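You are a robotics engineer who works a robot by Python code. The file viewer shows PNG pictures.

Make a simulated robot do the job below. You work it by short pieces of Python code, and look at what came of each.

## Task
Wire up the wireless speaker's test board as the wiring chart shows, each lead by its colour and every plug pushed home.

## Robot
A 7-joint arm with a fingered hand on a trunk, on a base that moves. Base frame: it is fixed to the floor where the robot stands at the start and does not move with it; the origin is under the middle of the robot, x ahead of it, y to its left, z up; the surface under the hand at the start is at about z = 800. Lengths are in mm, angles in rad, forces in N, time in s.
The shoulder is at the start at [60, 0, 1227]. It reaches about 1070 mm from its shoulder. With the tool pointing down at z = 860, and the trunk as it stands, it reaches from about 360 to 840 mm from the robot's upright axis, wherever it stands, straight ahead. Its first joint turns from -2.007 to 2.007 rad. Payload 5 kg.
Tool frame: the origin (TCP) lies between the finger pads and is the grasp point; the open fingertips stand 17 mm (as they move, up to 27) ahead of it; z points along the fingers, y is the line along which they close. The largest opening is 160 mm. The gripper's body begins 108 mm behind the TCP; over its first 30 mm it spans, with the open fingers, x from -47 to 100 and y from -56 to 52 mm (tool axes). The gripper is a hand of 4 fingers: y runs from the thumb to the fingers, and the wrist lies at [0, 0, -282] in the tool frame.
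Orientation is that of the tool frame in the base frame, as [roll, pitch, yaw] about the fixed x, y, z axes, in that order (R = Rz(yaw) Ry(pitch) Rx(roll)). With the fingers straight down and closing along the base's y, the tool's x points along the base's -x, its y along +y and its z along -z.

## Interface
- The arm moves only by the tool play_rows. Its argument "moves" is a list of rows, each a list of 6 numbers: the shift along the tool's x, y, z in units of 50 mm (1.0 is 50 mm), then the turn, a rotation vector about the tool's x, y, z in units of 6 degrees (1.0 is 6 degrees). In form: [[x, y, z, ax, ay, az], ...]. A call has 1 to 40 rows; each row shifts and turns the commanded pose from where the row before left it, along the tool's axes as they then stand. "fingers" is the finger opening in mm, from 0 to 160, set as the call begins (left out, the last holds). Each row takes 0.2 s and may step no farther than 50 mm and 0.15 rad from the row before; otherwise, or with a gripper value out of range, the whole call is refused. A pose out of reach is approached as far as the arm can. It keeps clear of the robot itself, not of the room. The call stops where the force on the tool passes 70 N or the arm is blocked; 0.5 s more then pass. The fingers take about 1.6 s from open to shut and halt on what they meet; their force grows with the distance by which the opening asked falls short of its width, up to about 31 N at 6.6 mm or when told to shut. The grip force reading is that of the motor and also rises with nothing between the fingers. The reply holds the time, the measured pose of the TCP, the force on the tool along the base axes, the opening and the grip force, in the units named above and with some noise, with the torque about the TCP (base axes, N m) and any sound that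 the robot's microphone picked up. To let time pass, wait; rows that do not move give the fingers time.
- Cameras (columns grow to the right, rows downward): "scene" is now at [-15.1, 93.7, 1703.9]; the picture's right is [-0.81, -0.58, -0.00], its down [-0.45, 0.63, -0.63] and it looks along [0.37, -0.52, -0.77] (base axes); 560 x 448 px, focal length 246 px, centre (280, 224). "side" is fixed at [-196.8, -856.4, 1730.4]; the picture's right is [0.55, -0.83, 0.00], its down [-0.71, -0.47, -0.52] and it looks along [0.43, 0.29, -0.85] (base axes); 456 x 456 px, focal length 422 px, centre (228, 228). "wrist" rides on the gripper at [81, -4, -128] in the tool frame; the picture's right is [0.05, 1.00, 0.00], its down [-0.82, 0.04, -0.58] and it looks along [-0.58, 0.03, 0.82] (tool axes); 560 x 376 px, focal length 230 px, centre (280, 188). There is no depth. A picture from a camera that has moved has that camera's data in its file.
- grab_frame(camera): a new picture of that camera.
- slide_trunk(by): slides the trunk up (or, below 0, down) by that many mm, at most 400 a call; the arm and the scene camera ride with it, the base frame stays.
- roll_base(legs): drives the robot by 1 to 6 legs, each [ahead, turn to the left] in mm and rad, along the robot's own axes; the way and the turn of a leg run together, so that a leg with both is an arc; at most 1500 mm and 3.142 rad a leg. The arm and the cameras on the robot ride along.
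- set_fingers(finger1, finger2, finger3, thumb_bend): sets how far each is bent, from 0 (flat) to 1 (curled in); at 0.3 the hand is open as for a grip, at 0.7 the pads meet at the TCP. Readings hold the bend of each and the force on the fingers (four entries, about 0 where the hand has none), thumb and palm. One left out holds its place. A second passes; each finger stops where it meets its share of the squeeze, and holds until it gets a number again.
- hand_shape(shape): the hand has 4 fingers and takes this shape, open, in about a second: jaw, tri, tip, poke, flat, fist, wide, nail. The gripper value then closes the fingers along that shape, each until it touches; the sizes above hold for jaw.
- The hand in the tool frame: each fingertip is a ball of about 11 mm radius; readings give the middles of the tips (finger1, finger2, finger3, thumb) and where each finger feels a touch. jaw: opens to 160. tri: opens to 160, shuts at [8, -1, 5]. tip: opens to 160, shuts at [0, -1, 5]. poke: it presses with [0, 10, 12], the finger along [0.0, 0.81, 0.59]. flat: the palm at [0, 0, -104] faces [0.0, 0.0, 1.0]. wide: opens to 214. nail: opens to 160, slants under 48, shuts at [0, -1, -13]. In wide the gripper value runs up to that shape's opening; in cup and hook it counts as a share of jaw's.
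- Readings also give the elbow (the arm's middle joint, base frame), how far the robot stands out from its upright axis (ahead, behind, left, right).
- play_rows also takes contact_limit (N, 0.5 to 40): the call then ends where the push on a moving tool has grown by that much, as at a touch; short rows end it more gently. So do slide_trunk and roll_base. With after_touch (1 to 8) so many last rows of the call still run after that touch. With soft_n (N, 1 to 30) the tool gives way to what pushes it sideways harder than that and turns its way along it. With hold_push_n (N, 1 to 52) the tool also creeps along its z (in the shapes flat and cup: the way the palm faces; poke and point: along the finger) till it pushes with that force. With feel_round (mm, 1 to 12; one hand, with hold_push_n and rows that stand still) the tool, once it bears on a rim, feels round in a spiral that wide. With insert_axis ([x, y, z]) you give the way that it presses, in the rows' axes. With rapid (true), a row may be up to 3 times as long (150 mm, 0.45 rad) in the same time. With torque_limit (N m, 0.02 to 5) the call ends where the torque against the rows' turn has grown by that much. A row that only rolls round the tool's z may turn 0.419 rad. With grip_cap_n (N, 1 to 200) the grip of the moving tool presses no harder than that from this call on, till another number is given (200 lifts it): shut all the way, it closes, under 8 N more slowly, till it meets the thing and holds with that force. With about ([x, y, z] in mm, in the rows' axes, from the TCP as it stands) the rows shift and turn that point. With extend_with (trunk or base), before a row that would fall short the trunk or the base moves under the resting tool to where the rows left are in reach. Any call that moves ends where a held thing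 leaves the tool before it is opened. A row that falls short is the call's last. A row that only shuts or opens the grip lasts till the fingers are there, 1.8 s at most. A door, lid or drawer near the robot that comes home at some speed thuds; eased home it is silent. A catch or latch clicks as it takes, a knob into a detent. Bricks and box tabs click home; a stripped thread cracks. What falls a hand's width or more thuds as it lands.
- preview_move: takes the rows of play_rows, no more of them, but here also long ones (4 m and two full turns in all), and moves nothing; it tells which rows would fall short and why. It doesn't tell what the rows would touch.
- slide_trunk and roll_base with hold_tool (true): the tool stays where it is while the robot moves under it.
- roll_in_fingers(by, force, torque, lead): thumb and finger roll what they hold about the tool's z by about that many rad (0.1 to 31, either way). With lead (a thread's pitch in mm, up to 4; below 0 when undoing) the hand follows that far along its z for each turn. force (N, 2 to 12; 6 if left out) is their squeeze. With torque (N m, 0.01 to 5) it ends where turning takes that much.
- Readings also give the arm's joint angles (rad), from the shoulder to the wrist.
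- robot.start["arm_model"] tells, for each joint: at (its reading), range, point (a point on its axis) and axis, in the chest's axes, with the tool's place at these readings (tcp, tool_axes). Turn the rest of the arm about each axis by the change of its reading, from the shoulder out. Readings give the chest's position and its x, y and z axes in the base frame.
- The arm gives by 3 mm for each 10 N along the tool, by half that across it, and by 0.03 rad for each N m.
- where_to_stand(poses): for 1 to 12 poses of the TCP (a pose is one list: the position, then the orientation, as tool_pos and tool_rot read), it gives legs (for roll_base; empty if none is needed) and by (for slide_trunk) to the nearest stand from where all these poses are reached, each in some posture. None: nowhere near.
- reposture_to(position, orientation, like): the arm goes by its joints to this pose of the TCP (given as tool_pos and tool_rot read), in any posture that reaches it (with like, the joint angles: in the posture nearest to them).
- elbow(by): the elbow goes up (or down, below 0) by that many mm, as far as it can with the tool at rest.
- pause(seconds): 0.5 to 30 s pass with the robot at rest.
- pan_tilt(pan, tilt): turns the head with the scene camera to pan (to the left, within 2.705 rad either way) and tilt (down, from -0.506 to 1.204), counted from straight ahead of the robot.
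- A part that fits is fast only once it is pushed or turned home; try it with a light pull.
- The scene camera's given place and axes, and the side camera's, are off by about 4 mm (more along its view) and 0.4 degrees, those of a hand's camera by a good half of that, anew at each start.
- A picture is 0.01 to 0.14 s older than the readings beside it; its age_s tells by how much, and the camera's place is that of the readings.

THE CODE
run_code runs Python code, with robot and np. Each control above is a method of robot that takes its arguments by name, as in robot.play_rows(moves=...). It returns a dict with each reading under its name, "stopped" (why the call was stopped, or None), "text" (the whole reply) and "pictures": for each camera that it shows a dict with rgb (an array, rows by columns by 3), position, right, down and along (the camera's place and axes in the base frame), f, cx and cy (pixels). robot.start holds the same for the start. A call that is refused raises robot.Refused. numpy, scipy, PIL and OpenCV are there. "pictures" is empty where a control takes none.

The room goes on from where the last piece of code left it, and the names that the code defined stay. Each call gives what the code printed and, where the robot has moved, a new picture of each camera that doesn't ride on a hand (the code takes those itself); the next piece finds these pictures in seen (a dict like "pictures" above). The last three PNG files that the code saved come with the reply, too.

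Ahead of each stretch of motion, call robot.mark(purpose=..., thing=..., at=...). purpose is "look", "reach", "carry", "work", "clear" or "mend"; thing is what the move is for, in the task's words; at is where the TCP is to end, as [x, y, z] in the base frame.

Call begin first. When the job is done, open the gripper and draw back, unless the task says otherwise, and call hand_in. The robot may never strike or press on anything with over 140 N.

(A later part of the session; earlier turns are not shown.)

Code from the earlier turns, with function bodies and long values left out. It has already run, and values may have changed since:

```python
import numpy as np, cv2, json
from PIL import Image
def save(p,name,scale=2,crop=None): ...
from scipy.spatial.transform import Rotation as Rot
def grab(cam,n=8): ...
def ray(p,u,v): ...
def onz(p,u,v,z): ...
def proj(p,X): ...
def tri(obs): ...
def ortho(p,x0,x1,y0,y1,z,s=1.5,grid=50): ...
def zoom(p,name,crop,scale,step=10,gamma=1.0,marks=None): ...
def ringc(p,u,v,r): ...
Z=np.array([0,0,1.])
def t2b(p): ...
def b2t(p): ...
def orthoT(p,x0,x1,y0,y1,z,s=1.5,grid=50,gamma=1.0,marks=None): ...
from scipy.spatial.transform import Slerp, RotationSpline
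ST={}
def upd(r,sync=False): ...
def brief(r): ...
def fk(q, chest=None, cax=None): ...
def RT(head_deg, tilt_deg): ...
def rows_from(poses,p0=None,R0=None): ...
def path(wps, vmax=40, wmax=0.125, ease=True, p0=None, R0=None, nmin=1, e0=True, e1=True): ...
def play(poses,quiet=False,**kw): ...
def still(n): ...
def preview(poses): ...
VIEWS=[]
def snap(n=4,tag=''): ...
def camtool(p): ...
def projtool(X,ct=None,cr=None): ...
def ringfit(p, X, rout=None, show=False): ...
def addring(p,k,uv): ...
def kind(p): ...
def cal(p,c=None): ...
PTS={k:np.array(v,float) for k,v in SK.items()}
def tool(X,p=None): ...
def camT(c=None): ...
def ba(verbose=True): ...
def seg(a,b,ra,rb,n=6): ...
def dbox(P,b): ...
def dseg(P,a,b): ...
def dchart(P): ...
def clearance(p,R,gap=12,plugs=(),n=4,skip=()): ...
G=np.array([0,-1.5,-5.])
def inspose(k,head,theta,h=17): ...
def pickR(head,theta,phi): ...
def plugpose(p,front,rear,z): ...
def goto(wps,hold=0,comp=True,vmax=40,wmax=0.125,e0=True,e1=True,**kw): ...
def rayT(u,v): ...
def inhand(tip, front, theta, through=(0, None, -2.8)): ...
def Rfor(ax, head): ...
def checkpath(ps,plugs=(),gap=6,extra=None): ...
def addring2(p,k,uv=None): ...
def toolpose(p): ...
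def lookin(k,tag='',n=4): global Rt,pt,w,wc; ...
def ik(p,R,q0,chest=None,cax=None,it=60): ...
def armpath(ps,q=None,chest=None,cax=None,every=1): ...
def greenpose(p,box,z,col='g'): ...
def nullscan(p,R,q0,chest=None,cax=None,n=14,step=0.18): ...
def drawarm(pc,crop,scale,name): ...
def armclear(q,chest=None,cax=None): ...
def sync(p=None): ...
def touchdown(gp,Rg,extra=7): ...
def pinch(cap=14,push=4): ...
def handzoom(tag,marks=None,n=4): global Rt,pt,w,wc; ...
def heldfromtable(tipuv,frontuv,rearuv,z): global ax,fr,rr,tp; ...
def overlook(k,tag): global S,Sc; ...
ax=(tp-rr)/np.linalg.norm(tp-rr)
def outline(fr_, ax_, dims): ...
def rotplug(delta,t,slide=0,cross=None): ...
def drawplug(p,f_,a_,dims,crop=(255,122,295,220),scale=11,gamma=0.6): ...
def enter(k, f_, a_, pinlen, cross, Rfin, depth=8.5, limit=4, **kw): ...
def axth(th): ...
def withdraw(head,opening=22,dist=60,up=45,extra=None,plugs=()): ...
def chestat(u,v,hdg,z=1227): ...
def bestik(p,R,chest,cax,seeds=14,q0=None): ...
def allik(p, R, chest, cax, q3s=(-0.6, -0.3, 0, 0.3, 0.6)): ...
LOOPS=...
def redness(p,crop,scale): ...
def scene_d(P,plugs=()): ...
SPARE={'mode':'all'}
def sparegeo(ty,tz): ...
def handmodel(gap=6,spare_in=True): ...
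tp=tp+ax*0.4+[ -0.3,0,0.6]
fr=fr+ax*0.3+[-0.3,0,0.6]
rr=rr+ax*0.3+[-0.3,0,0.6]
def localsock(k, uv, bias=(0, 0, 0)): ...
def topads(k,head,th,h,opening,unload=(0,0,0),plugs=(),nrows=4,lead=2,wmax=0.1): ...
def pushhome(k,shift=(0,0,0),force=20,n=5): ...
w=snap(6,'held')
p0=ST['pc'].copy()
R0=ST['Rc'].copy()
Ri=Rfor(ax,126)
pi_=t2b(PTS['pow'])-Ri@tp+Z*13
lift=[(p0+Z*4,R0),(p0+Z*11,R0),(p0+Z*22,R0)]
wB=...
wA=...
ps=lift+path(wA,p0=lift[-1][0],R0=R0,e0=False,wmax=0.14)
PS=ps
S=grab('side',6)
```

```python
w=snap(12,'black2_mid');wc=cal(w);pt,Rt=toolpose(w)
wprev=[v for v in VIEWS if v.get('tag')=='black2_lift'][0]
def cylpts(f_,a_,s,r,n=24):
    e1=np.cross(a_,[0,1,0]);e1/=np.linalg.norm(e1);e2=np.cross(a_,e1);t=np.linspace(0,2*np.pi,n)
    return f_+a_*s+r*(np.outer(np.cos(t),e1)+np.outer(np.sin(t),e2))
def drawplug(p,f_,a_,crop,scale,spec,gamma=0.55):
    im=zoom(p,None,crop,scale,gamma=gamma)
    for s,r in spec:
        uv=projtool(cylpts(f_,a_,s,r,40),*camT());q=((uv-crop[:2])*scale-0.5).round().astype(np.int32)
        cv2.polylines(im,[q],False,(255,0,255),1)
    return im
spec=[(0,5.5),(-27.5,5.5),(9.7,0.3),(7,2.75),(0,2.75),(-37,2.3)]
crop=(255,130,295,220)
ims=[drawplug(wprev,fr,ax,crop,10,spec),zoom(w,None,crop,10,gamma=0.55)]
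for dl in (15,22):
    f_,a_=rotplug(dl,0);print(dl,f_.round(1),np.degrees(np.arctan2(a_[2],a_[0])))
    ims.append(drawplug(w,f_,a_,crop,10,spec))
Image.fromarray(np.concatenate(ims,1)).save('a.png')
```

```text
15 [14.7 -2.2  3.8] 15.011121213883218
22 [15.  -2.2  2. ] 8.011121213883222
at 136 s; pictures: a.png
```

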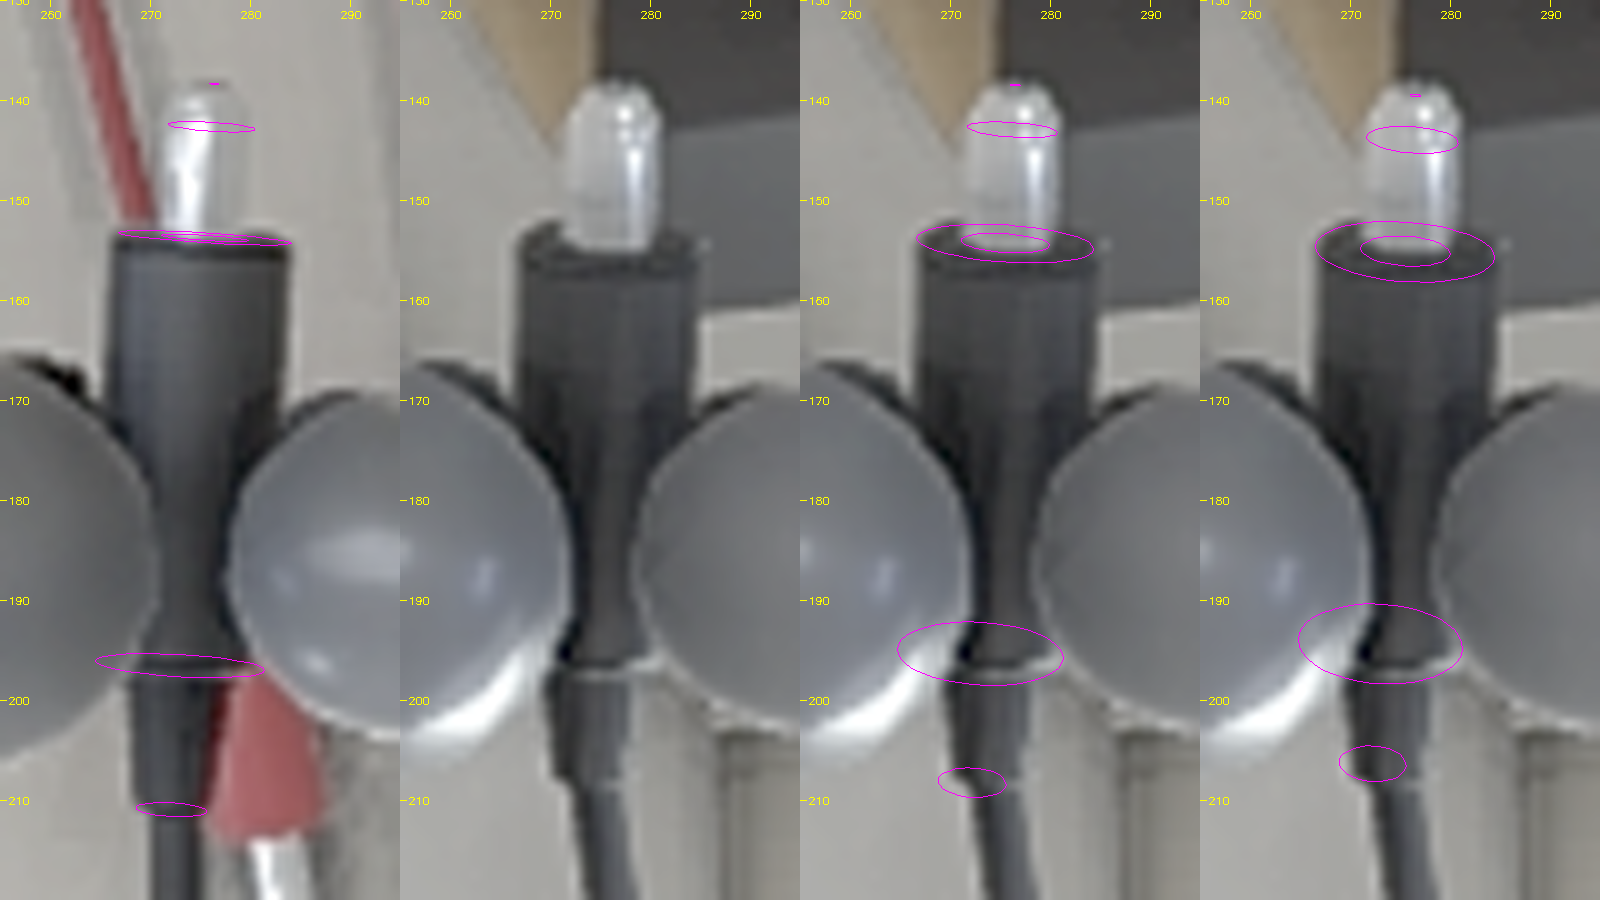

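```python
fr0,ax0=fr.copy(),ax.copy()
f_,a_=rotplug(22,0,0.4);f_[1]=-1.9;a_[1]=0.010;a_/=np.linalg.norm(a_)
fr,ax=f_,a_;tp=fr+ax*9.7;rr=fr-ax*27.5;print(fr.round(1),tp.round(1),ax.round(3))
SPARE['mode']='full'
for th in (14,16,18,20):
  for lean in (120,130,140):
    a2=axth(th);a2[1]=ax[1];Ri=Rfor(a2,lean);pi_=t2b(PTS['pow'])-Ri@tp-Z*5.5
    print(th,lean,clearance(pi_,Ri,3,['bat','rec','inp'],4))
```

```text
[15.4 -1.9  2.1] [25.  -1.8  3.5] [0.99  0.01  0.139]
14 120 [(6.0, 'cam', 'table'), (7.0, 'hubs', 'm_inp'), (12.0, 'spare', 'm_rec'), (12.0, 'tips', 'm_inp')]
14 130 [(6.0, 'cam', 'table'), (7.0, 'hubs', 'm_inp'), (10.0, 'hubs', 'fins'), (12.0, 'thumb', 'fins')]
14 140 [(3.0, 'hubs', 'fins'), (6.0, 'cam', 'table'), (7.0, 'hubs', 'm_inp'), (7.0, 'thumb', 'fins')]
16 120 [(7.0, 'hubs', 'm_inp'), (11.0, 'cam', 'table'), (12.0, 'spare', 'm_rec'), (12.0, 'tips', 'm_inp')]
16 130 [(7.0, 'hubs', 'm_inp'), (9.0, 'hubs', 'fins'), (11.0, 'cam', 'table'), (12.0, 'thumb', 'fins')]
16 140 [(3.0, 'hubs', 'fins'), (7.0, 'hubs', 'm_inp'), (7.0, 'thumb', 'fins'), (9.0, 'tips', 'fins')]
18 120 [(8.0, 'hubs', 'm_inp'), (11.0, 'tips', 'p_inp'), (12.0, 'spare', 'm_rec'), (12.0, 'tips', 'm_inp')]
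18 130 [(8.0, 'hubs', 'm_inp'), (9.0, 'hubs', 'fins'), (11.0, 'thumb', 'fins'), (12.0, 'tips', 'm_inp')]
18 140 [(3.0, 'hubs', 'fins'), (7.0, 'thumb', 'fins'), (8.0, 'hubs', 'm_inp'), (9.0, 'tips', 'fins')]
20 120 [(9.0, 'hubs', 'm_inp'), (10.0, 'tips', 'p_inp'), (12.0, 'hubs', 'p_inp'), (12.0, 'spare', 'm_rec')]
20 130 [(9.0, 'hubs', 'fins'), (9.0, 'hubs', 'm_inp'), (11.0, 'thumb', 'fins'), (13.0, 'tips', 'fins')]
20 140 [(3.0, 'hubs', 'fins'), (7.0, 'thumb', 'fins'), (9.0, 'hubs', 'm_inp'), (9.0, 'tips', 'fins')]
at 136 s; pictures: none, as the robot has not moved
```

```python
a2=axth(16.5);a2[1]=0.010;Ri=Rfor(a2,124);pi_=t2b(PTS['pow'])-Ri@tp+Z*11;print(b2t(pi_))
ps=path([(t2b([-188,-722,935]),RT(134,-60)),(t2b([-165,-712,900]),RT(126,-71)),(pi_,Ri)],wmax=0.14)
checkpath(ps,['bat','rec','inp'],3,extra=np.array([tp,fr,rr]));armpath(ps,every=2)
robot.mark(purpose='carry',thing='second black plug to POWER',at=[float(v) for v in pi_])
r=play(ps+[ps[-1]]);overlook('pow','black2_over')
```

```text
[-138.98146039 -718.3159823   889.73683497]
clear: [(43.0, 'spare', 'loop_green'), (39.0, 'spare', 'loop_green'), (33.0, 'spare', 'loop_green'), (27.0, 'spare', 'loop_green'), (23.0, 'spare', 'loop_green'), (21.0, 'spare', 'loop_green'), (23.0, 'spare', 'loop_green'), (24, 'held', 'm_inp'), (12, 'held', 'm_inp'), (8, 'held', 'm_inp')]
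arm: [(161, 'wallB', np.float64(0.0)), (210, 'wallB', np.float64(0.0)), (183, 'm_woo', np.float64(0.0)), (150, 'm_woo', np.float64(0.0)), (115, 'table', np.float64(0.0))] 
 q end [ 0.68  1.18 -0.22  1.75  1.32  1.7   1.31] elbow [-154. -446. 1337.] wrist [-290. -494.  970.]
t 138.4 stop: None | tcp(T) [-137.9 -718.5  887. ] F(T) [ 0.5  0.1 -0.6] M(T) [ 0.02 -0.    0.02] gap 2.6 gf 3.8 ff [0.0, 3.8, 0.0, 0.0, 3.8, 0.0]
   cmd-meas [-1.1  0.2  2.7] [-1.03 -0.59 -0.14] q [0.66, 1.178, -0.236, 1.761, 1.33, 1.693, 1.319] elbow(T) [-149. -449. 1341.] chest [85.9, -44.3, 1226.7]
   tips [[29.7, 102.9, 0.4], [0.2, 11.1, -11.9], [-29.5, 102.9, 0.0], [-0.3, -16.2, -13.8]]
   >> touch: [-, [-0.7, 4.2, -1.9], -, [-0.2, -8.6, -1.5]]
   >> joints allow a turn about the tool's z of: [1.745, -6.109]
tip [-141.9 -716.5  863.9] socket [-142.8 -716.3  853.8] axis [-0.092  0.14  -0.986] px [[277.0, 138.9], [276.1, 154.5], [274.0, 193.8]]
at 139 s; pictures: scene, side, a.png, w.png, s.png
```

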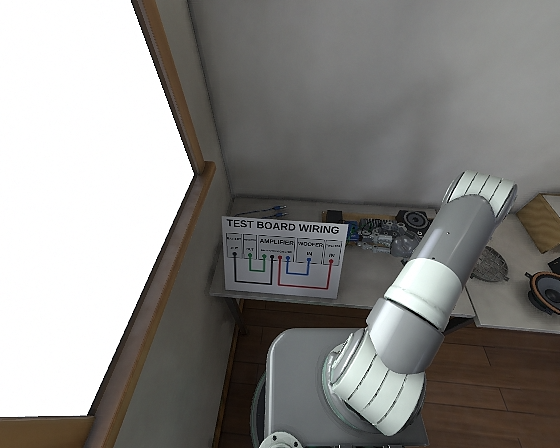

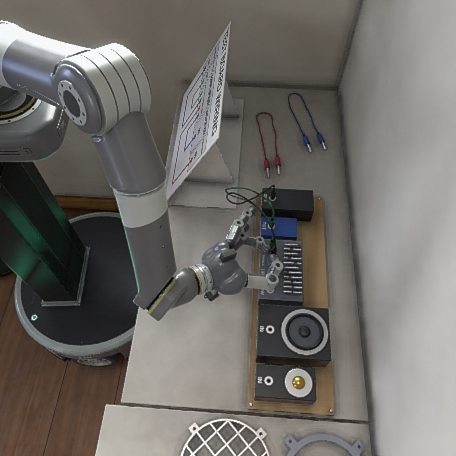

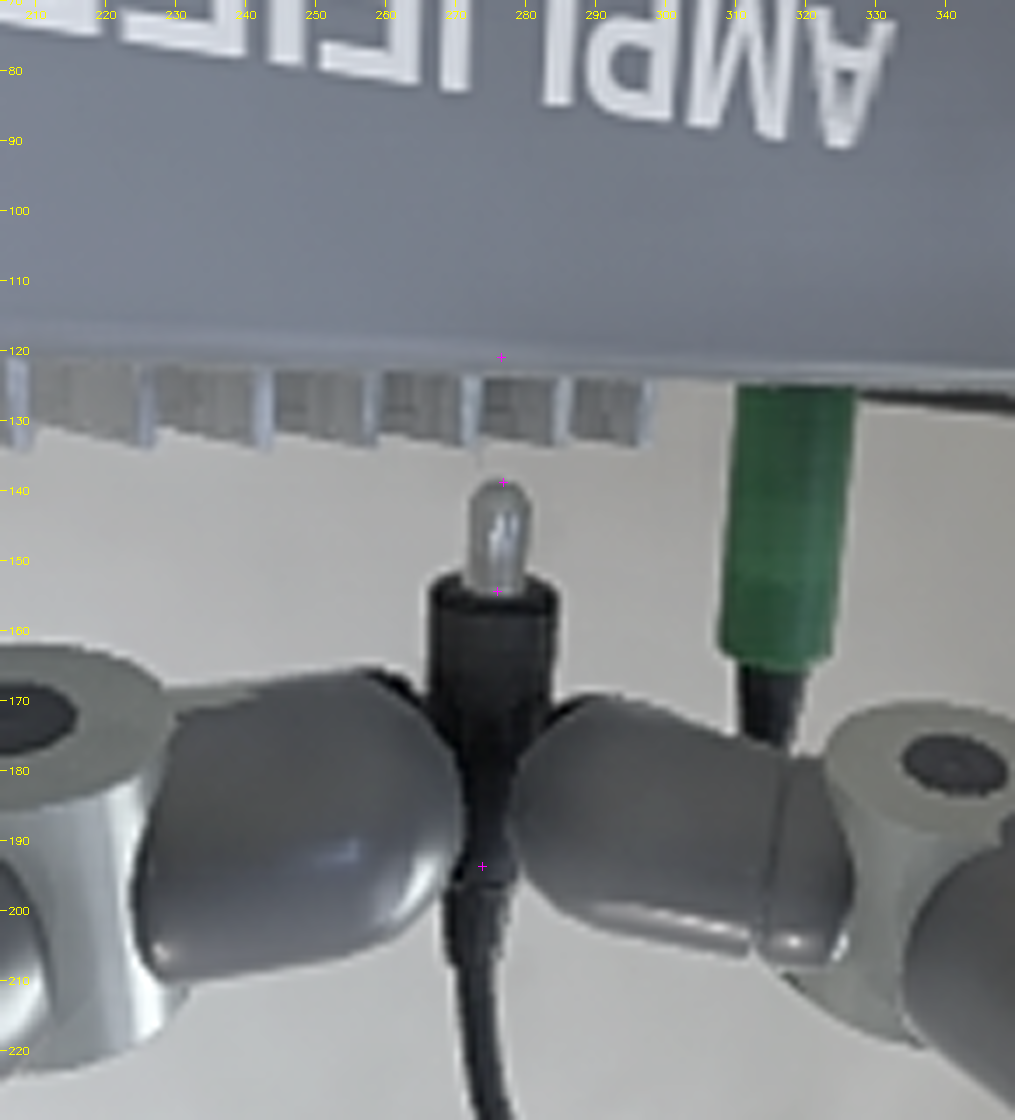

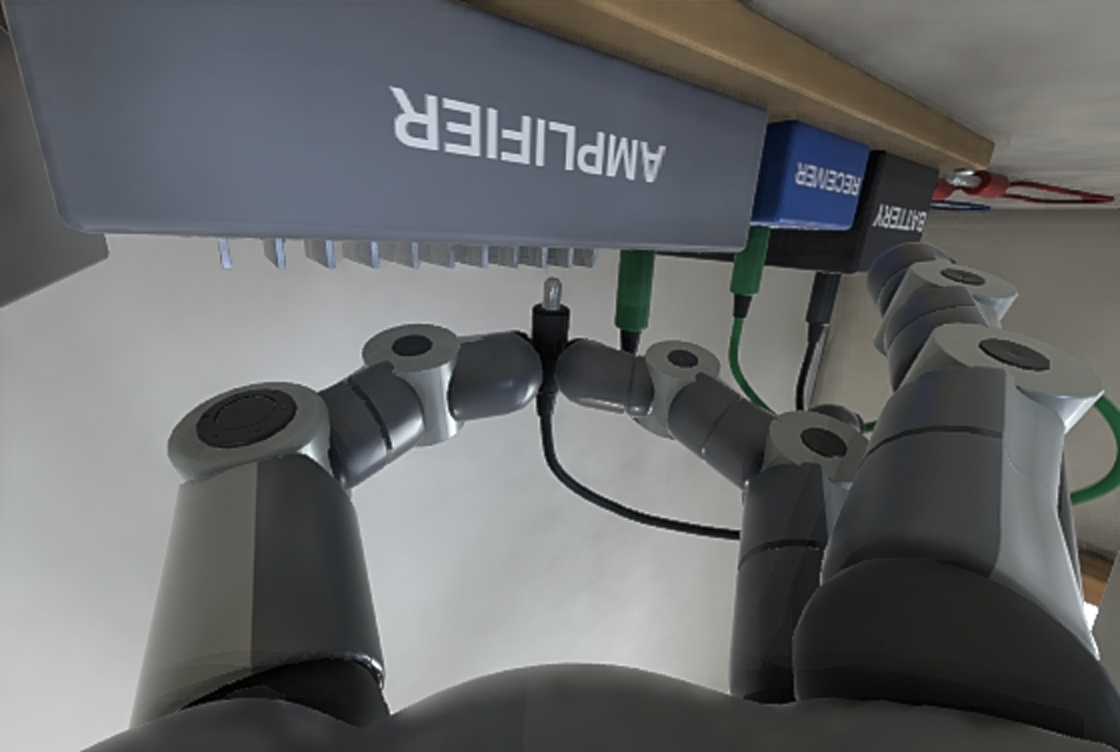

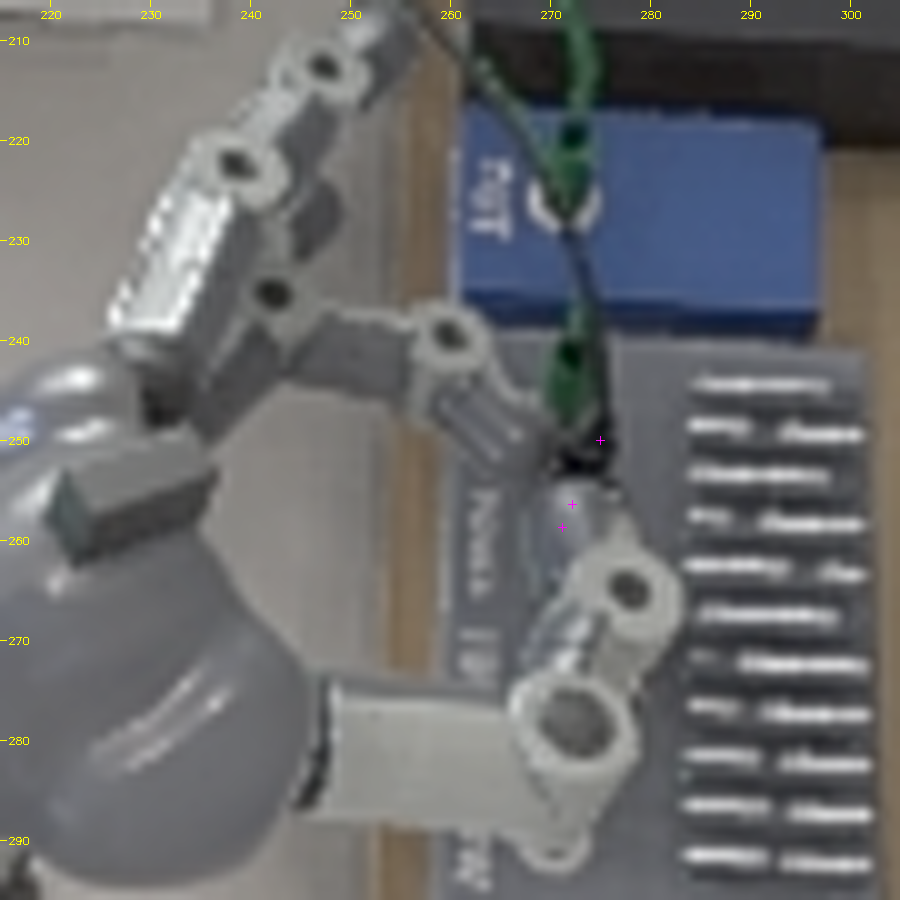

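```python
w=snap(12,'black2_over');wc=cal(w);pt,Rt=toolpose(w)
mk=[t2b(PTS[k]+[0,0,z]) for k in ('inp','rec','bat') for z in (3,12,24)]
print(proj(wc,np.array(mk)).round(1))
corn=t2b(np.array([[-83.5,-689.7,853.8],[-238.4,-689.7,853.8],[-83.5,-689.7,812]]))
zoom(w,'b.png',(290,50,430,180),7,gamma=0.7,marks=np.r_[proj(wc,np.array(mk)),proj(wc,corn)])
ims=[zoom(w,None,crop,10,gamma=0.55)]
fr1,ax1=fr.copy(),ax.copy()
for dl in (-3,0,4):
    f_,a_=rotplug(dl,0);print(dl,f_.round(1),np.degrees(np.arctan2(a_[2],a_[0])))
    ims.append(drawplug(w,f_,a_,crop,10,spec))
Image.fromarray(np.concatenate(ims,1)).save('a.png')
```

```text
[[319.8 127.3]
 [318.4 140.9]
 [316.6 158.4]
 [378.2 115.7]
 [376.2 127. ]
 [373.7 141.6]
 [416.5 137.3]
 [414.5 146.2]
 [411.8 157.7]]
-3 [15.3 -1.9  2.9] 11.011121213883222
0 [15.4 -1.9  2.1] 8.011121213883222
4 [15.5 -1.9  1.1] 4.0111212138832215
at 139 s; pictures: b.png, a.png
```

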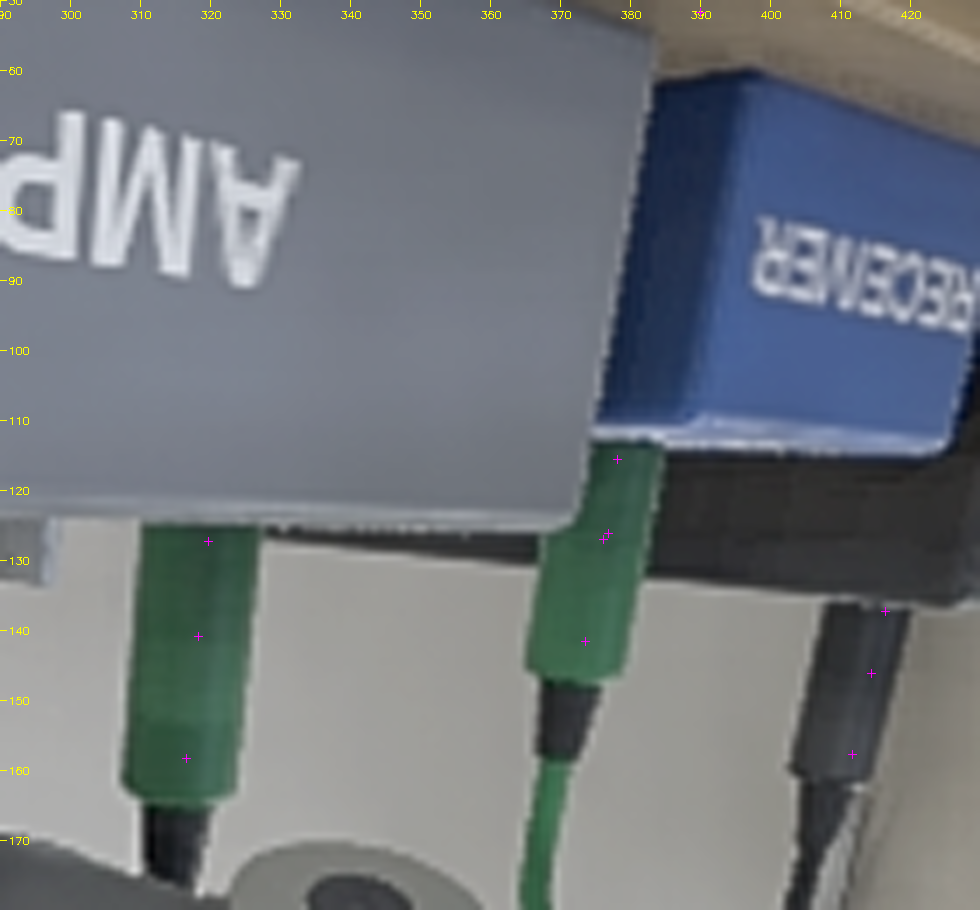

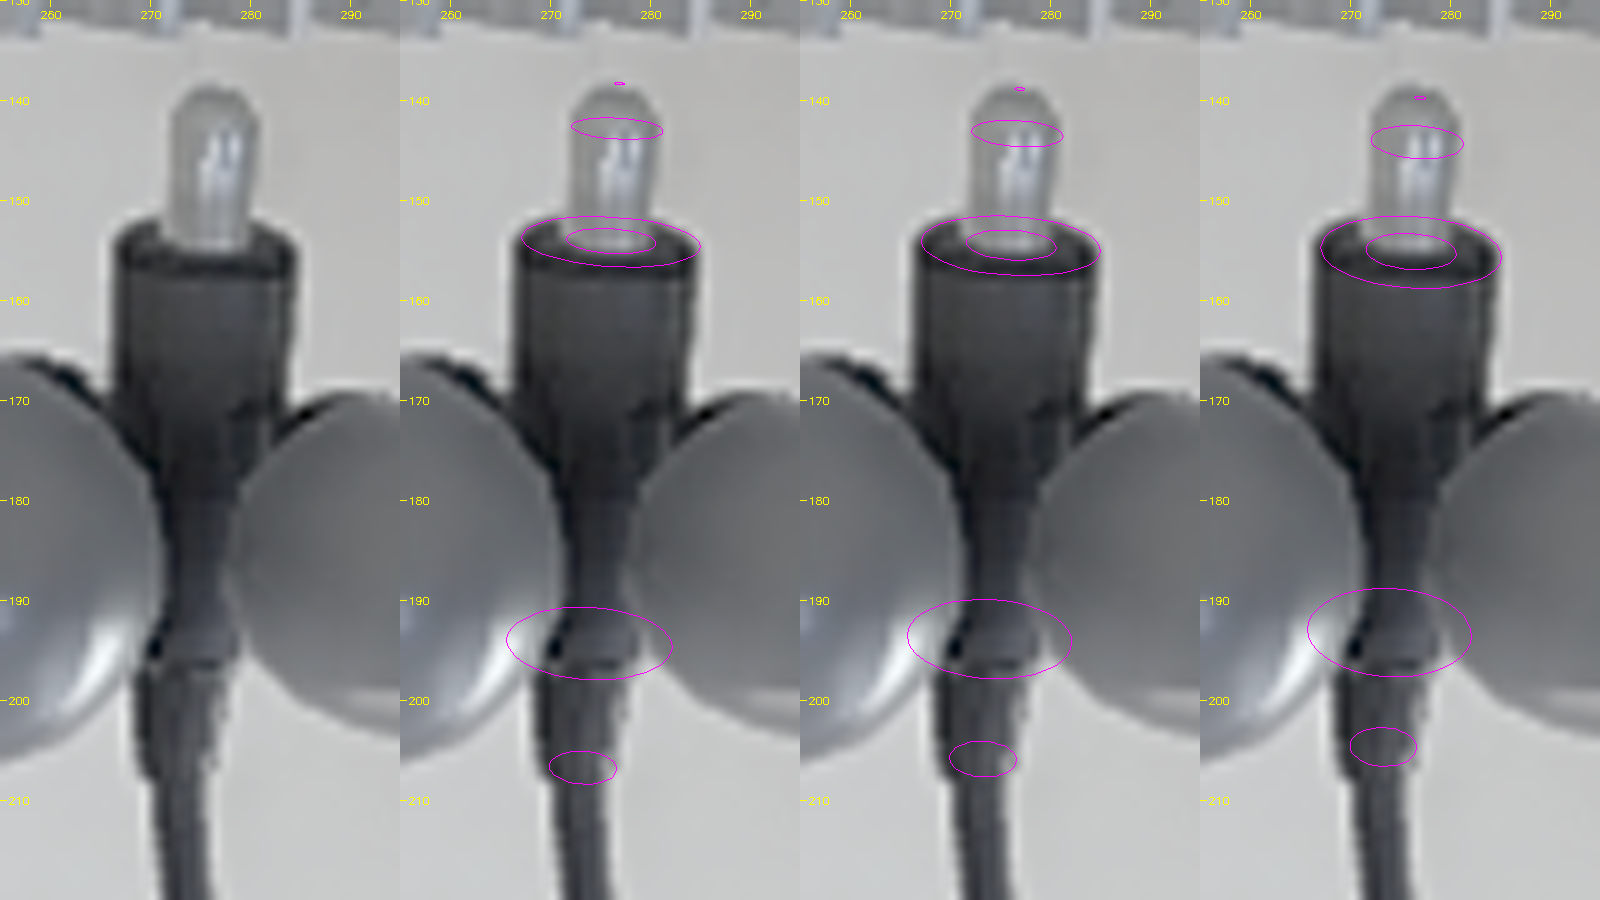

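```python
sync(w)
f_=fr+[0,0.25,-0.3]
robot.mark(purpose='work',thing='black plug into POWER',at=[float(v) for v in t2b(PTS['pow'])-Rt@tp-Z*6])
r=enter('pow',f_,ax,9.7,fr-ax*15.4,Rt,depth=7,limit=3.5)
lookin('pow','black2_in')
```

```text
t 140.5 stop: stopped in row 7: the held thing left the tool; the commanded pose is now the measured one | tcp(T) [-137.9 -717.3  877. ] F(T) [-0.3  0.6 -0.5] M(T) [-0.03 -0.02 -0.02] gap 0.1 gf 6.2 ff [0.0, 0.1, 0.0, 0.1, 0.1, 0.1]
   cmd-meas [0. 0. 0.] [ 0.06  0.   -0.03] q [0.667, 1.208, -0.23, 1.737, 1.33, 1.693, 1.314] elbow(T) [-155. -450. 1330.] chest [86.0, -44.2, 1226.7]
   tips [[30.4, 99.7, 3.1], [-0.1, 7.2, -12.2], [-29.9, 98.6, 2.8], [0.6, -13.7, -13.2]]
   >> joints allow a turn about the tool's z of: [1.745, -5.934]
   >> stopped in row 7: the held thing left the tool; the commanded pose is now the measured one
tip if unslipped [-144.  -715.5  851.4] front [-143.1 -716.9  860.9] socket [-142.8 -716.3  853.8]
at 141 s; pictures: scene, side, a.png
```

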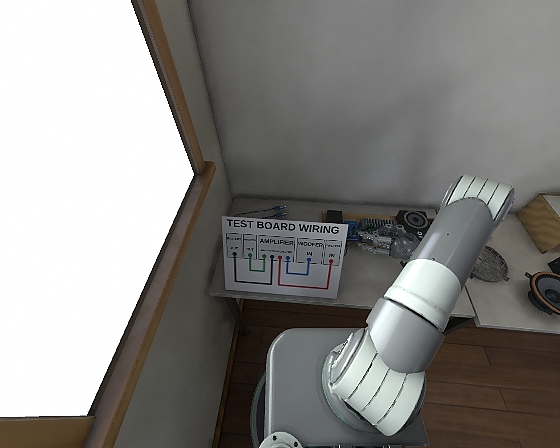

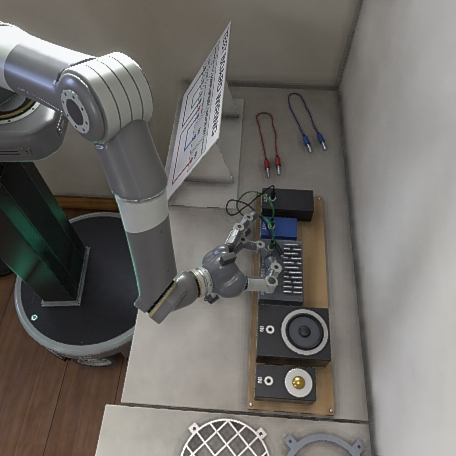

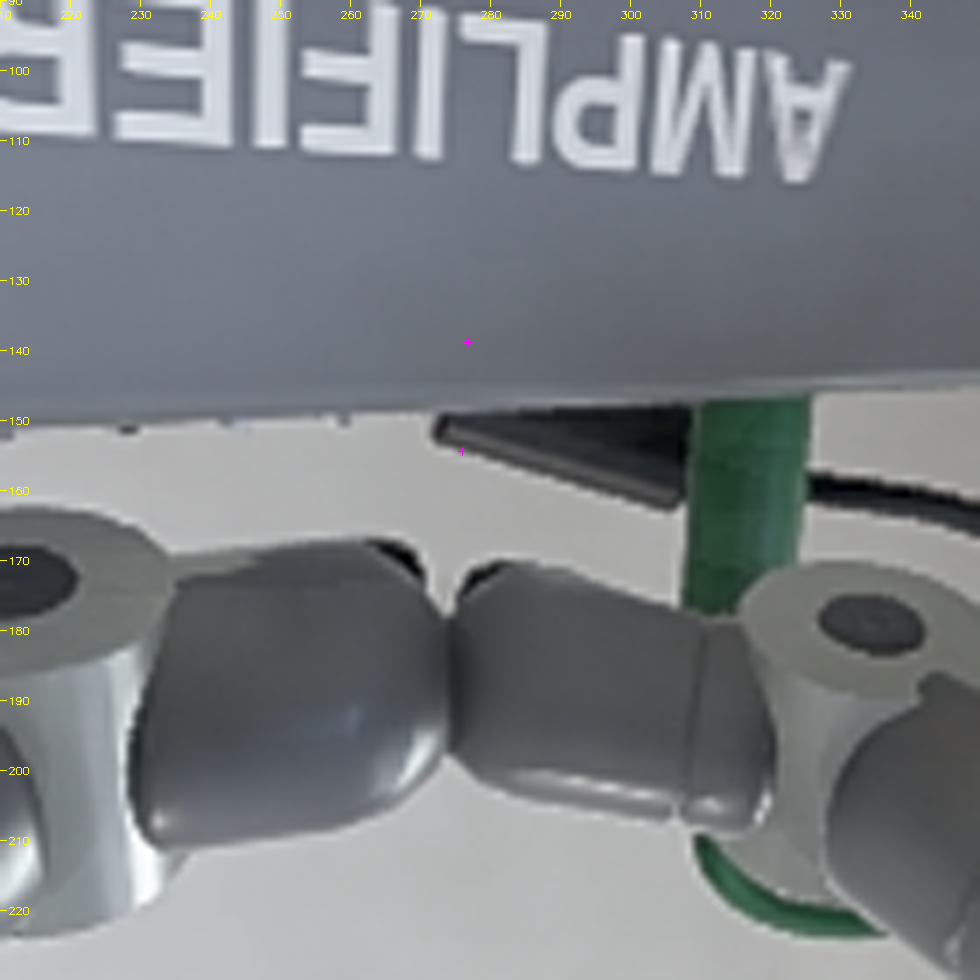

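```python
w=snap(8,'lost');wc=cal(w);pt,Rt=toolpose(w);save(w,'w.png',2)
S=grab('side',16);Sc=cal(S);zoom(S,'s.png',(215,175,325,295),8,gamma=0.65)
C=grab('scene',16);Cc=cal(C);zoom(C,'c.png',(315,195,415,265),10,gamma=0.65)
```

```text
at 141 s; pictures: w.png, s.png, c.png
```

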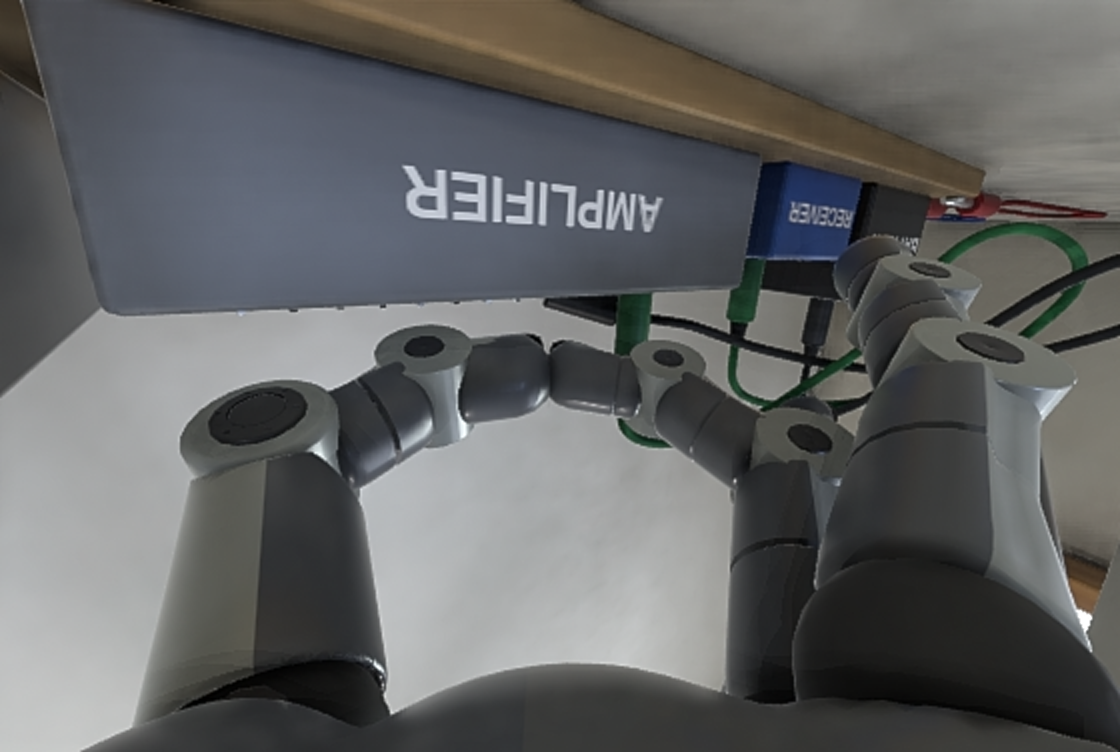

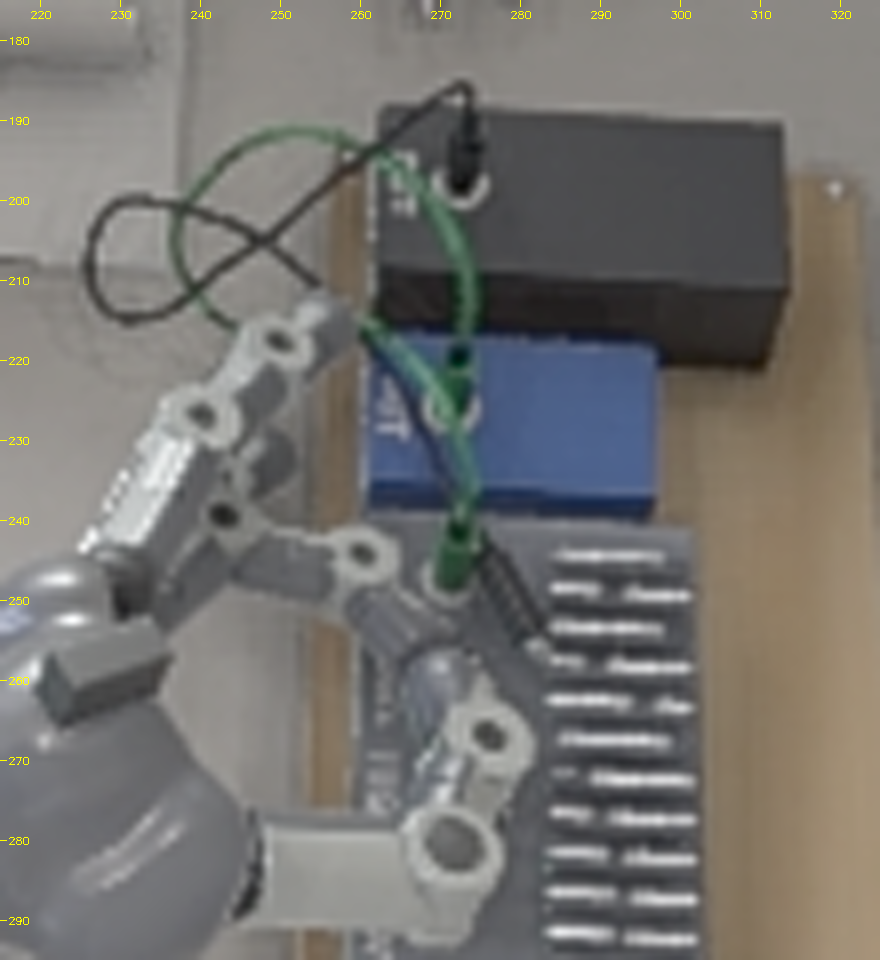

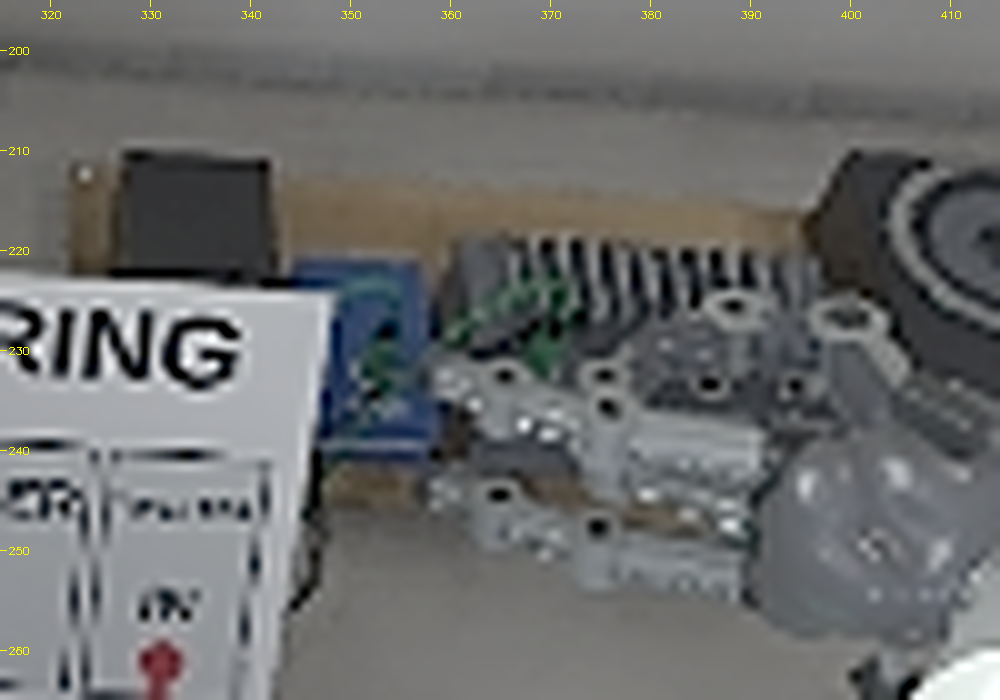

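```python
w=snap(12,'lost');wc=cal(w);zoom(w,'w.png',(260,90,560,240),5,gamma=0.7)
S=grab('side',30);Sc=cal(S);zoom(S,'s.png',(245,205,300,270),16,gamma=0.6)
zoom(S,'c.png',(218,178,288,232),16,gamma=0.7)
for nm,o in {'front top':[(wc,273,152),(Sc,281,254)],'rear top':[(wc,307,162),(Sc,276,243.3)]}.items():
    X,e=tri(o);print(nm,b2t(X).round(1),e)
```

```text
front top [-128.9 -739.2  863.9] [array([1.27, 0.54]), array([0.23, 0.37])]
rear top [-105.5 -727.   870.8] [array([1.67, 0.7 ]), array([0.38, 0.45])]
at 141 s; pictures: w.png, s.png, c.png
```

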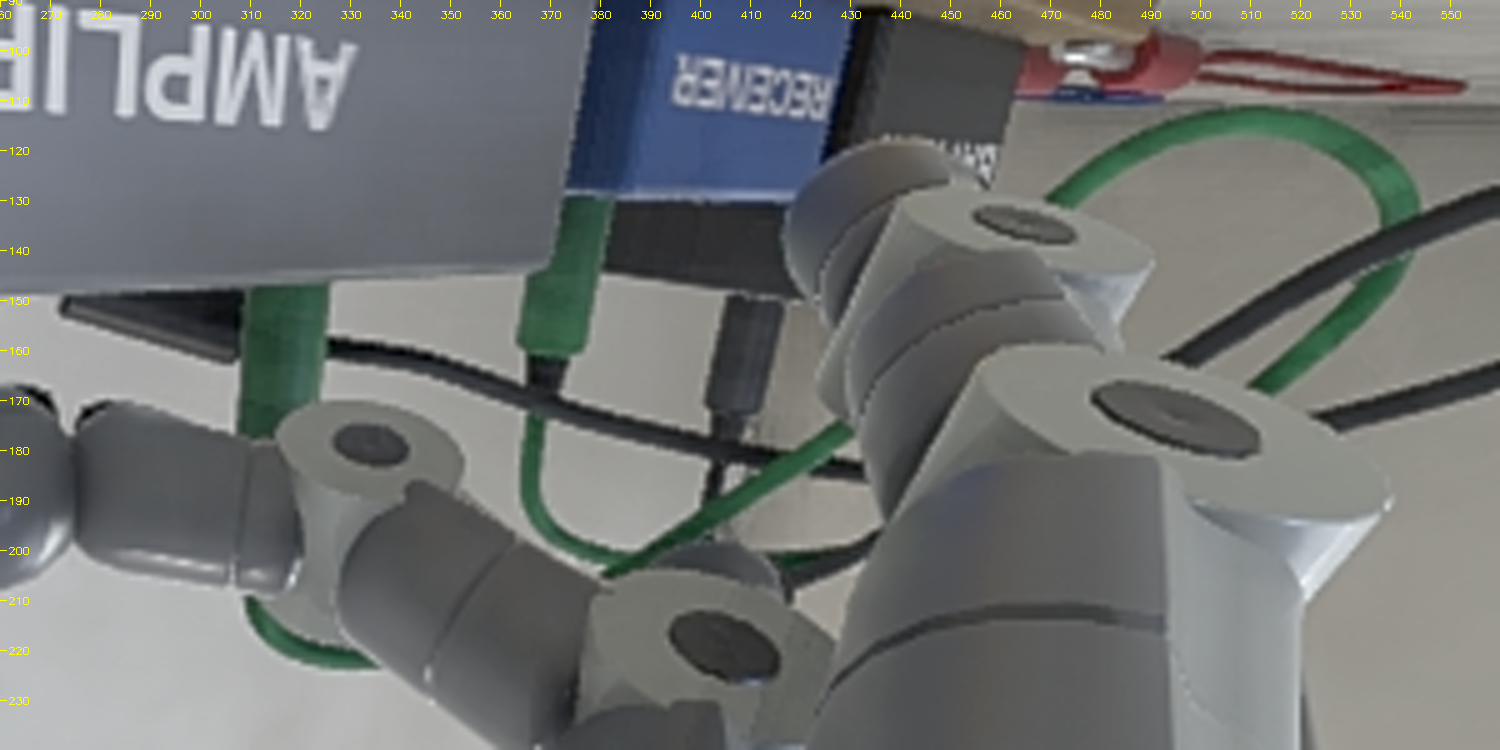

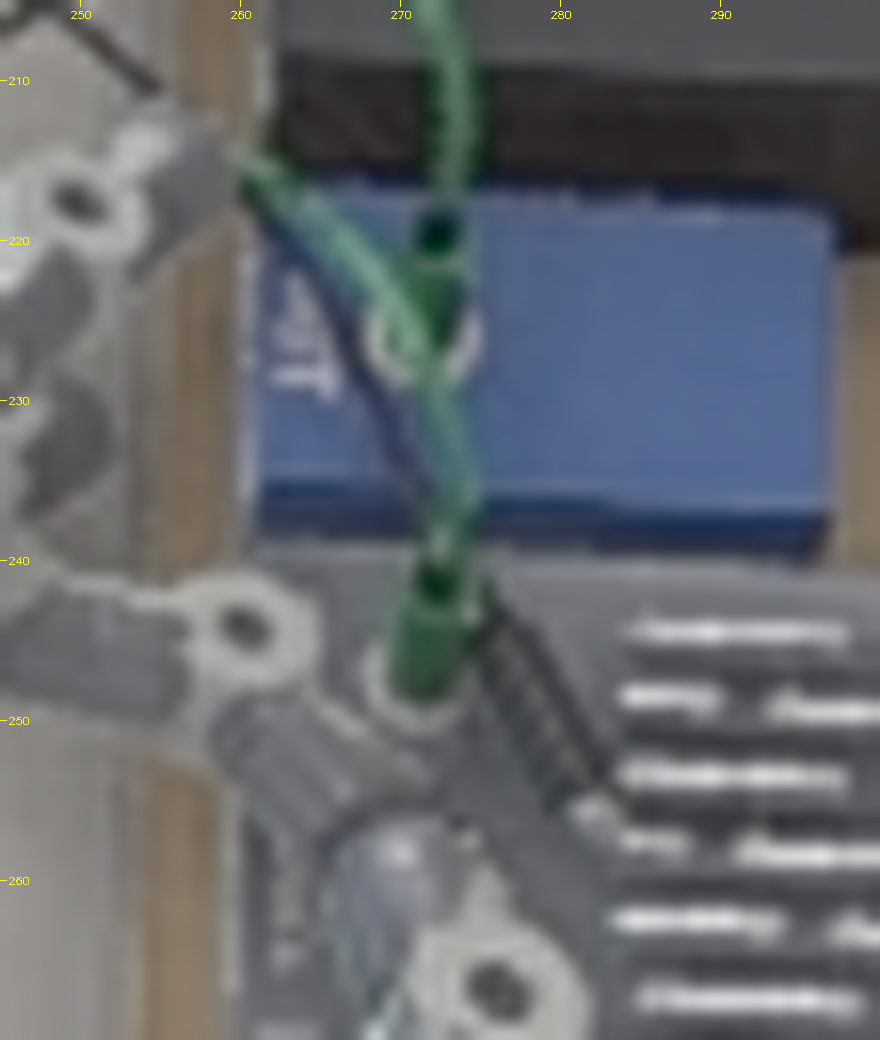

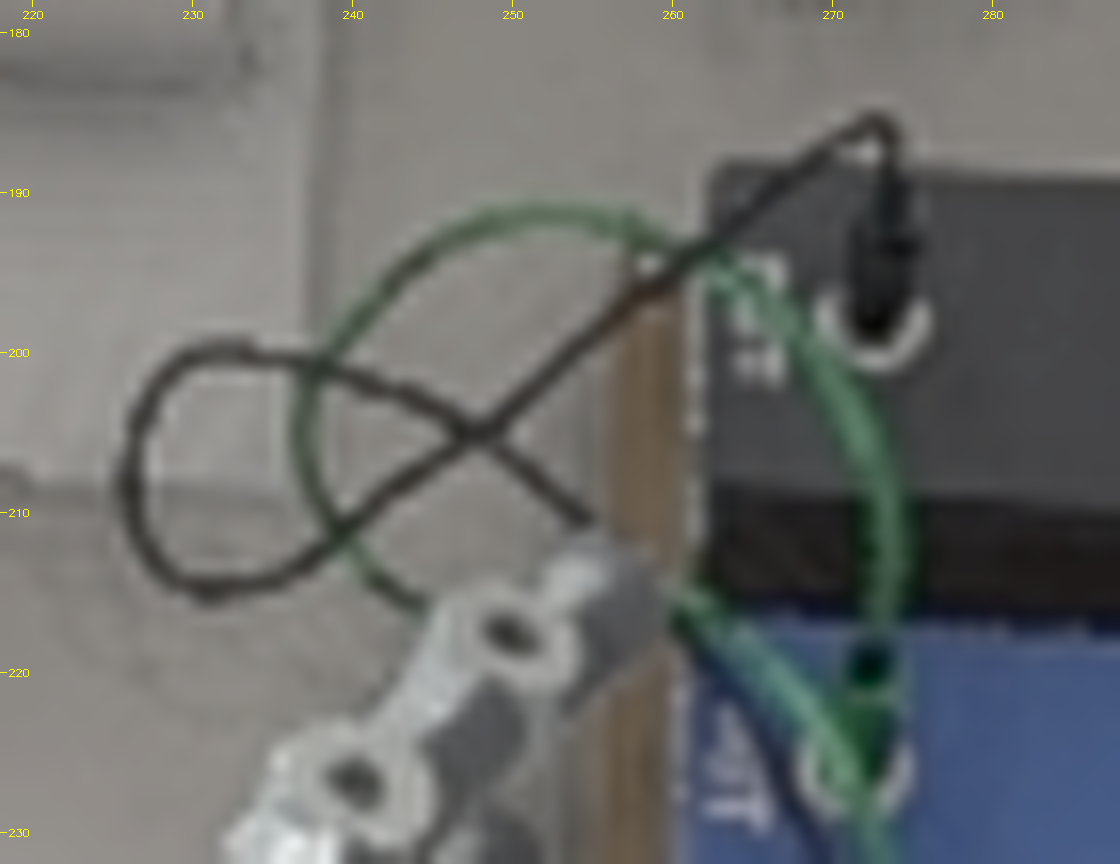

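```python
green=[(-41,-716,880),(-35,-716,900),(0,-705,915),(25,-675,890),(30,-645,840),(0,-635,825),(-35,-660,855),(-60,-690,890),(-90,-712,910),(-107,-716,890)]
LOOPS['green']=green
LOOPS['black']=[(31,-715,890),(31,-712,915),(10,-680,915),(-10,-650,890),(-20,-620,860),(20,-610,830),(15,-640,860),(-30,-675,890),(-70,-705,880),(-98,-723,867)]
S=grab('side',8);Sc=cal(S)
zoom(S,'s.png',(215,175,325,295),8,gamma=0.65,marks=proj(Sc,t2b(np.array(green+LOOPS['black'],float))))
fa=t2b([-128.0,-738.6,858.6]);ra=t2b([-104.3,-726.4,865.4]);d=(fa-ra)/np.linalg.norm(fa-ra)
gp=fa-d*12.5;Rg=pickR(211,-4,-17);SPARE['mode']='all';print(b2t(gp))
print(clearance(gp-Rg@G,Rg,13,['bat','rec','inp'],8))
sync(w);p0=ST['pc'].copy();R0=ST['Rc'].copy();up=-Rg[:,2]
wp=[(t2b([-155,-695,893]),RT(130,-66)),(t2b([-165,-700,920]),Slerp([0,1],Rot.from_matrix([R0,Rg]))(0.5).as_matrix()),(gp-Rg@G+up*30+t2b([-3,0,0]),Rg)]
ps=path(wp,wmax=0.14);print(len(ps));checkpath(ps,['bat','rec','inp'],13);armpath(ps,every=3);preview(ps)
```

```text
[-117.2309745  -733.05645101  861.68984698]
[(-2.0, 'tips', 'fins'), (-1.0, 'f2', 'm_inp'), (-1.0, 'hubs', 'm_inp'), (-1.0, 'tips', 'm_inp'), (2.0, 'tips', 'p_inp'), (10.0, 'spare', 'board'), (11.0, 'spare', 'm_inp'), (13.0, 'hubs', 'fins')]
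15
clear: [(18.0, 'hubs', 'm_inp'), (27.0, 'thumb', 'm_woo'), (42.0, 'hubs', 'm_inp'), (50.0, 'hubs', 'fins'), (54.0, 'tips', 'p_inp'), (56.0, 'tips', 'p_inp'), (54.0, 'spare', 'table'), (51.0, 'spare', 'table'), (49.0, 'spare', 'table'), (47.0, 'tips', 'p_inp'), (38.0, 'tips', 'p_inp'), (27.0, 'tips', 'p_inp'), (17.0, 'tips', 'p_inp'), (13.0, 'tips', 'p_inp'), (12.0, 'tips', 'p_inp')]
arm: [(113, 'table', np.float64(0.0)), (153, 'm_woo', np.float64(0.0)), (172, 'm_woo', np.float64(0.0)), (186, 'm_woo', np.float64(0.0)), (178, 'loop_green', np.float64(0.0))] 
 q end [ 0.13  0.94 -0.53  1.66  0.84  0.95  1.12] elbow [  24. -472. 1427.] wrist [-185. -666. 1154.]
every row is in reach
fingertips at the last pose, as now bent (base frame): [[154.0, -676.0, 852.0], [238.0, -690.0, 896.0], [182.0, -623.0, 856.0], [253.0, -699.0, 903.0]]
at 141 s; pictures: scene, side, s.png
```

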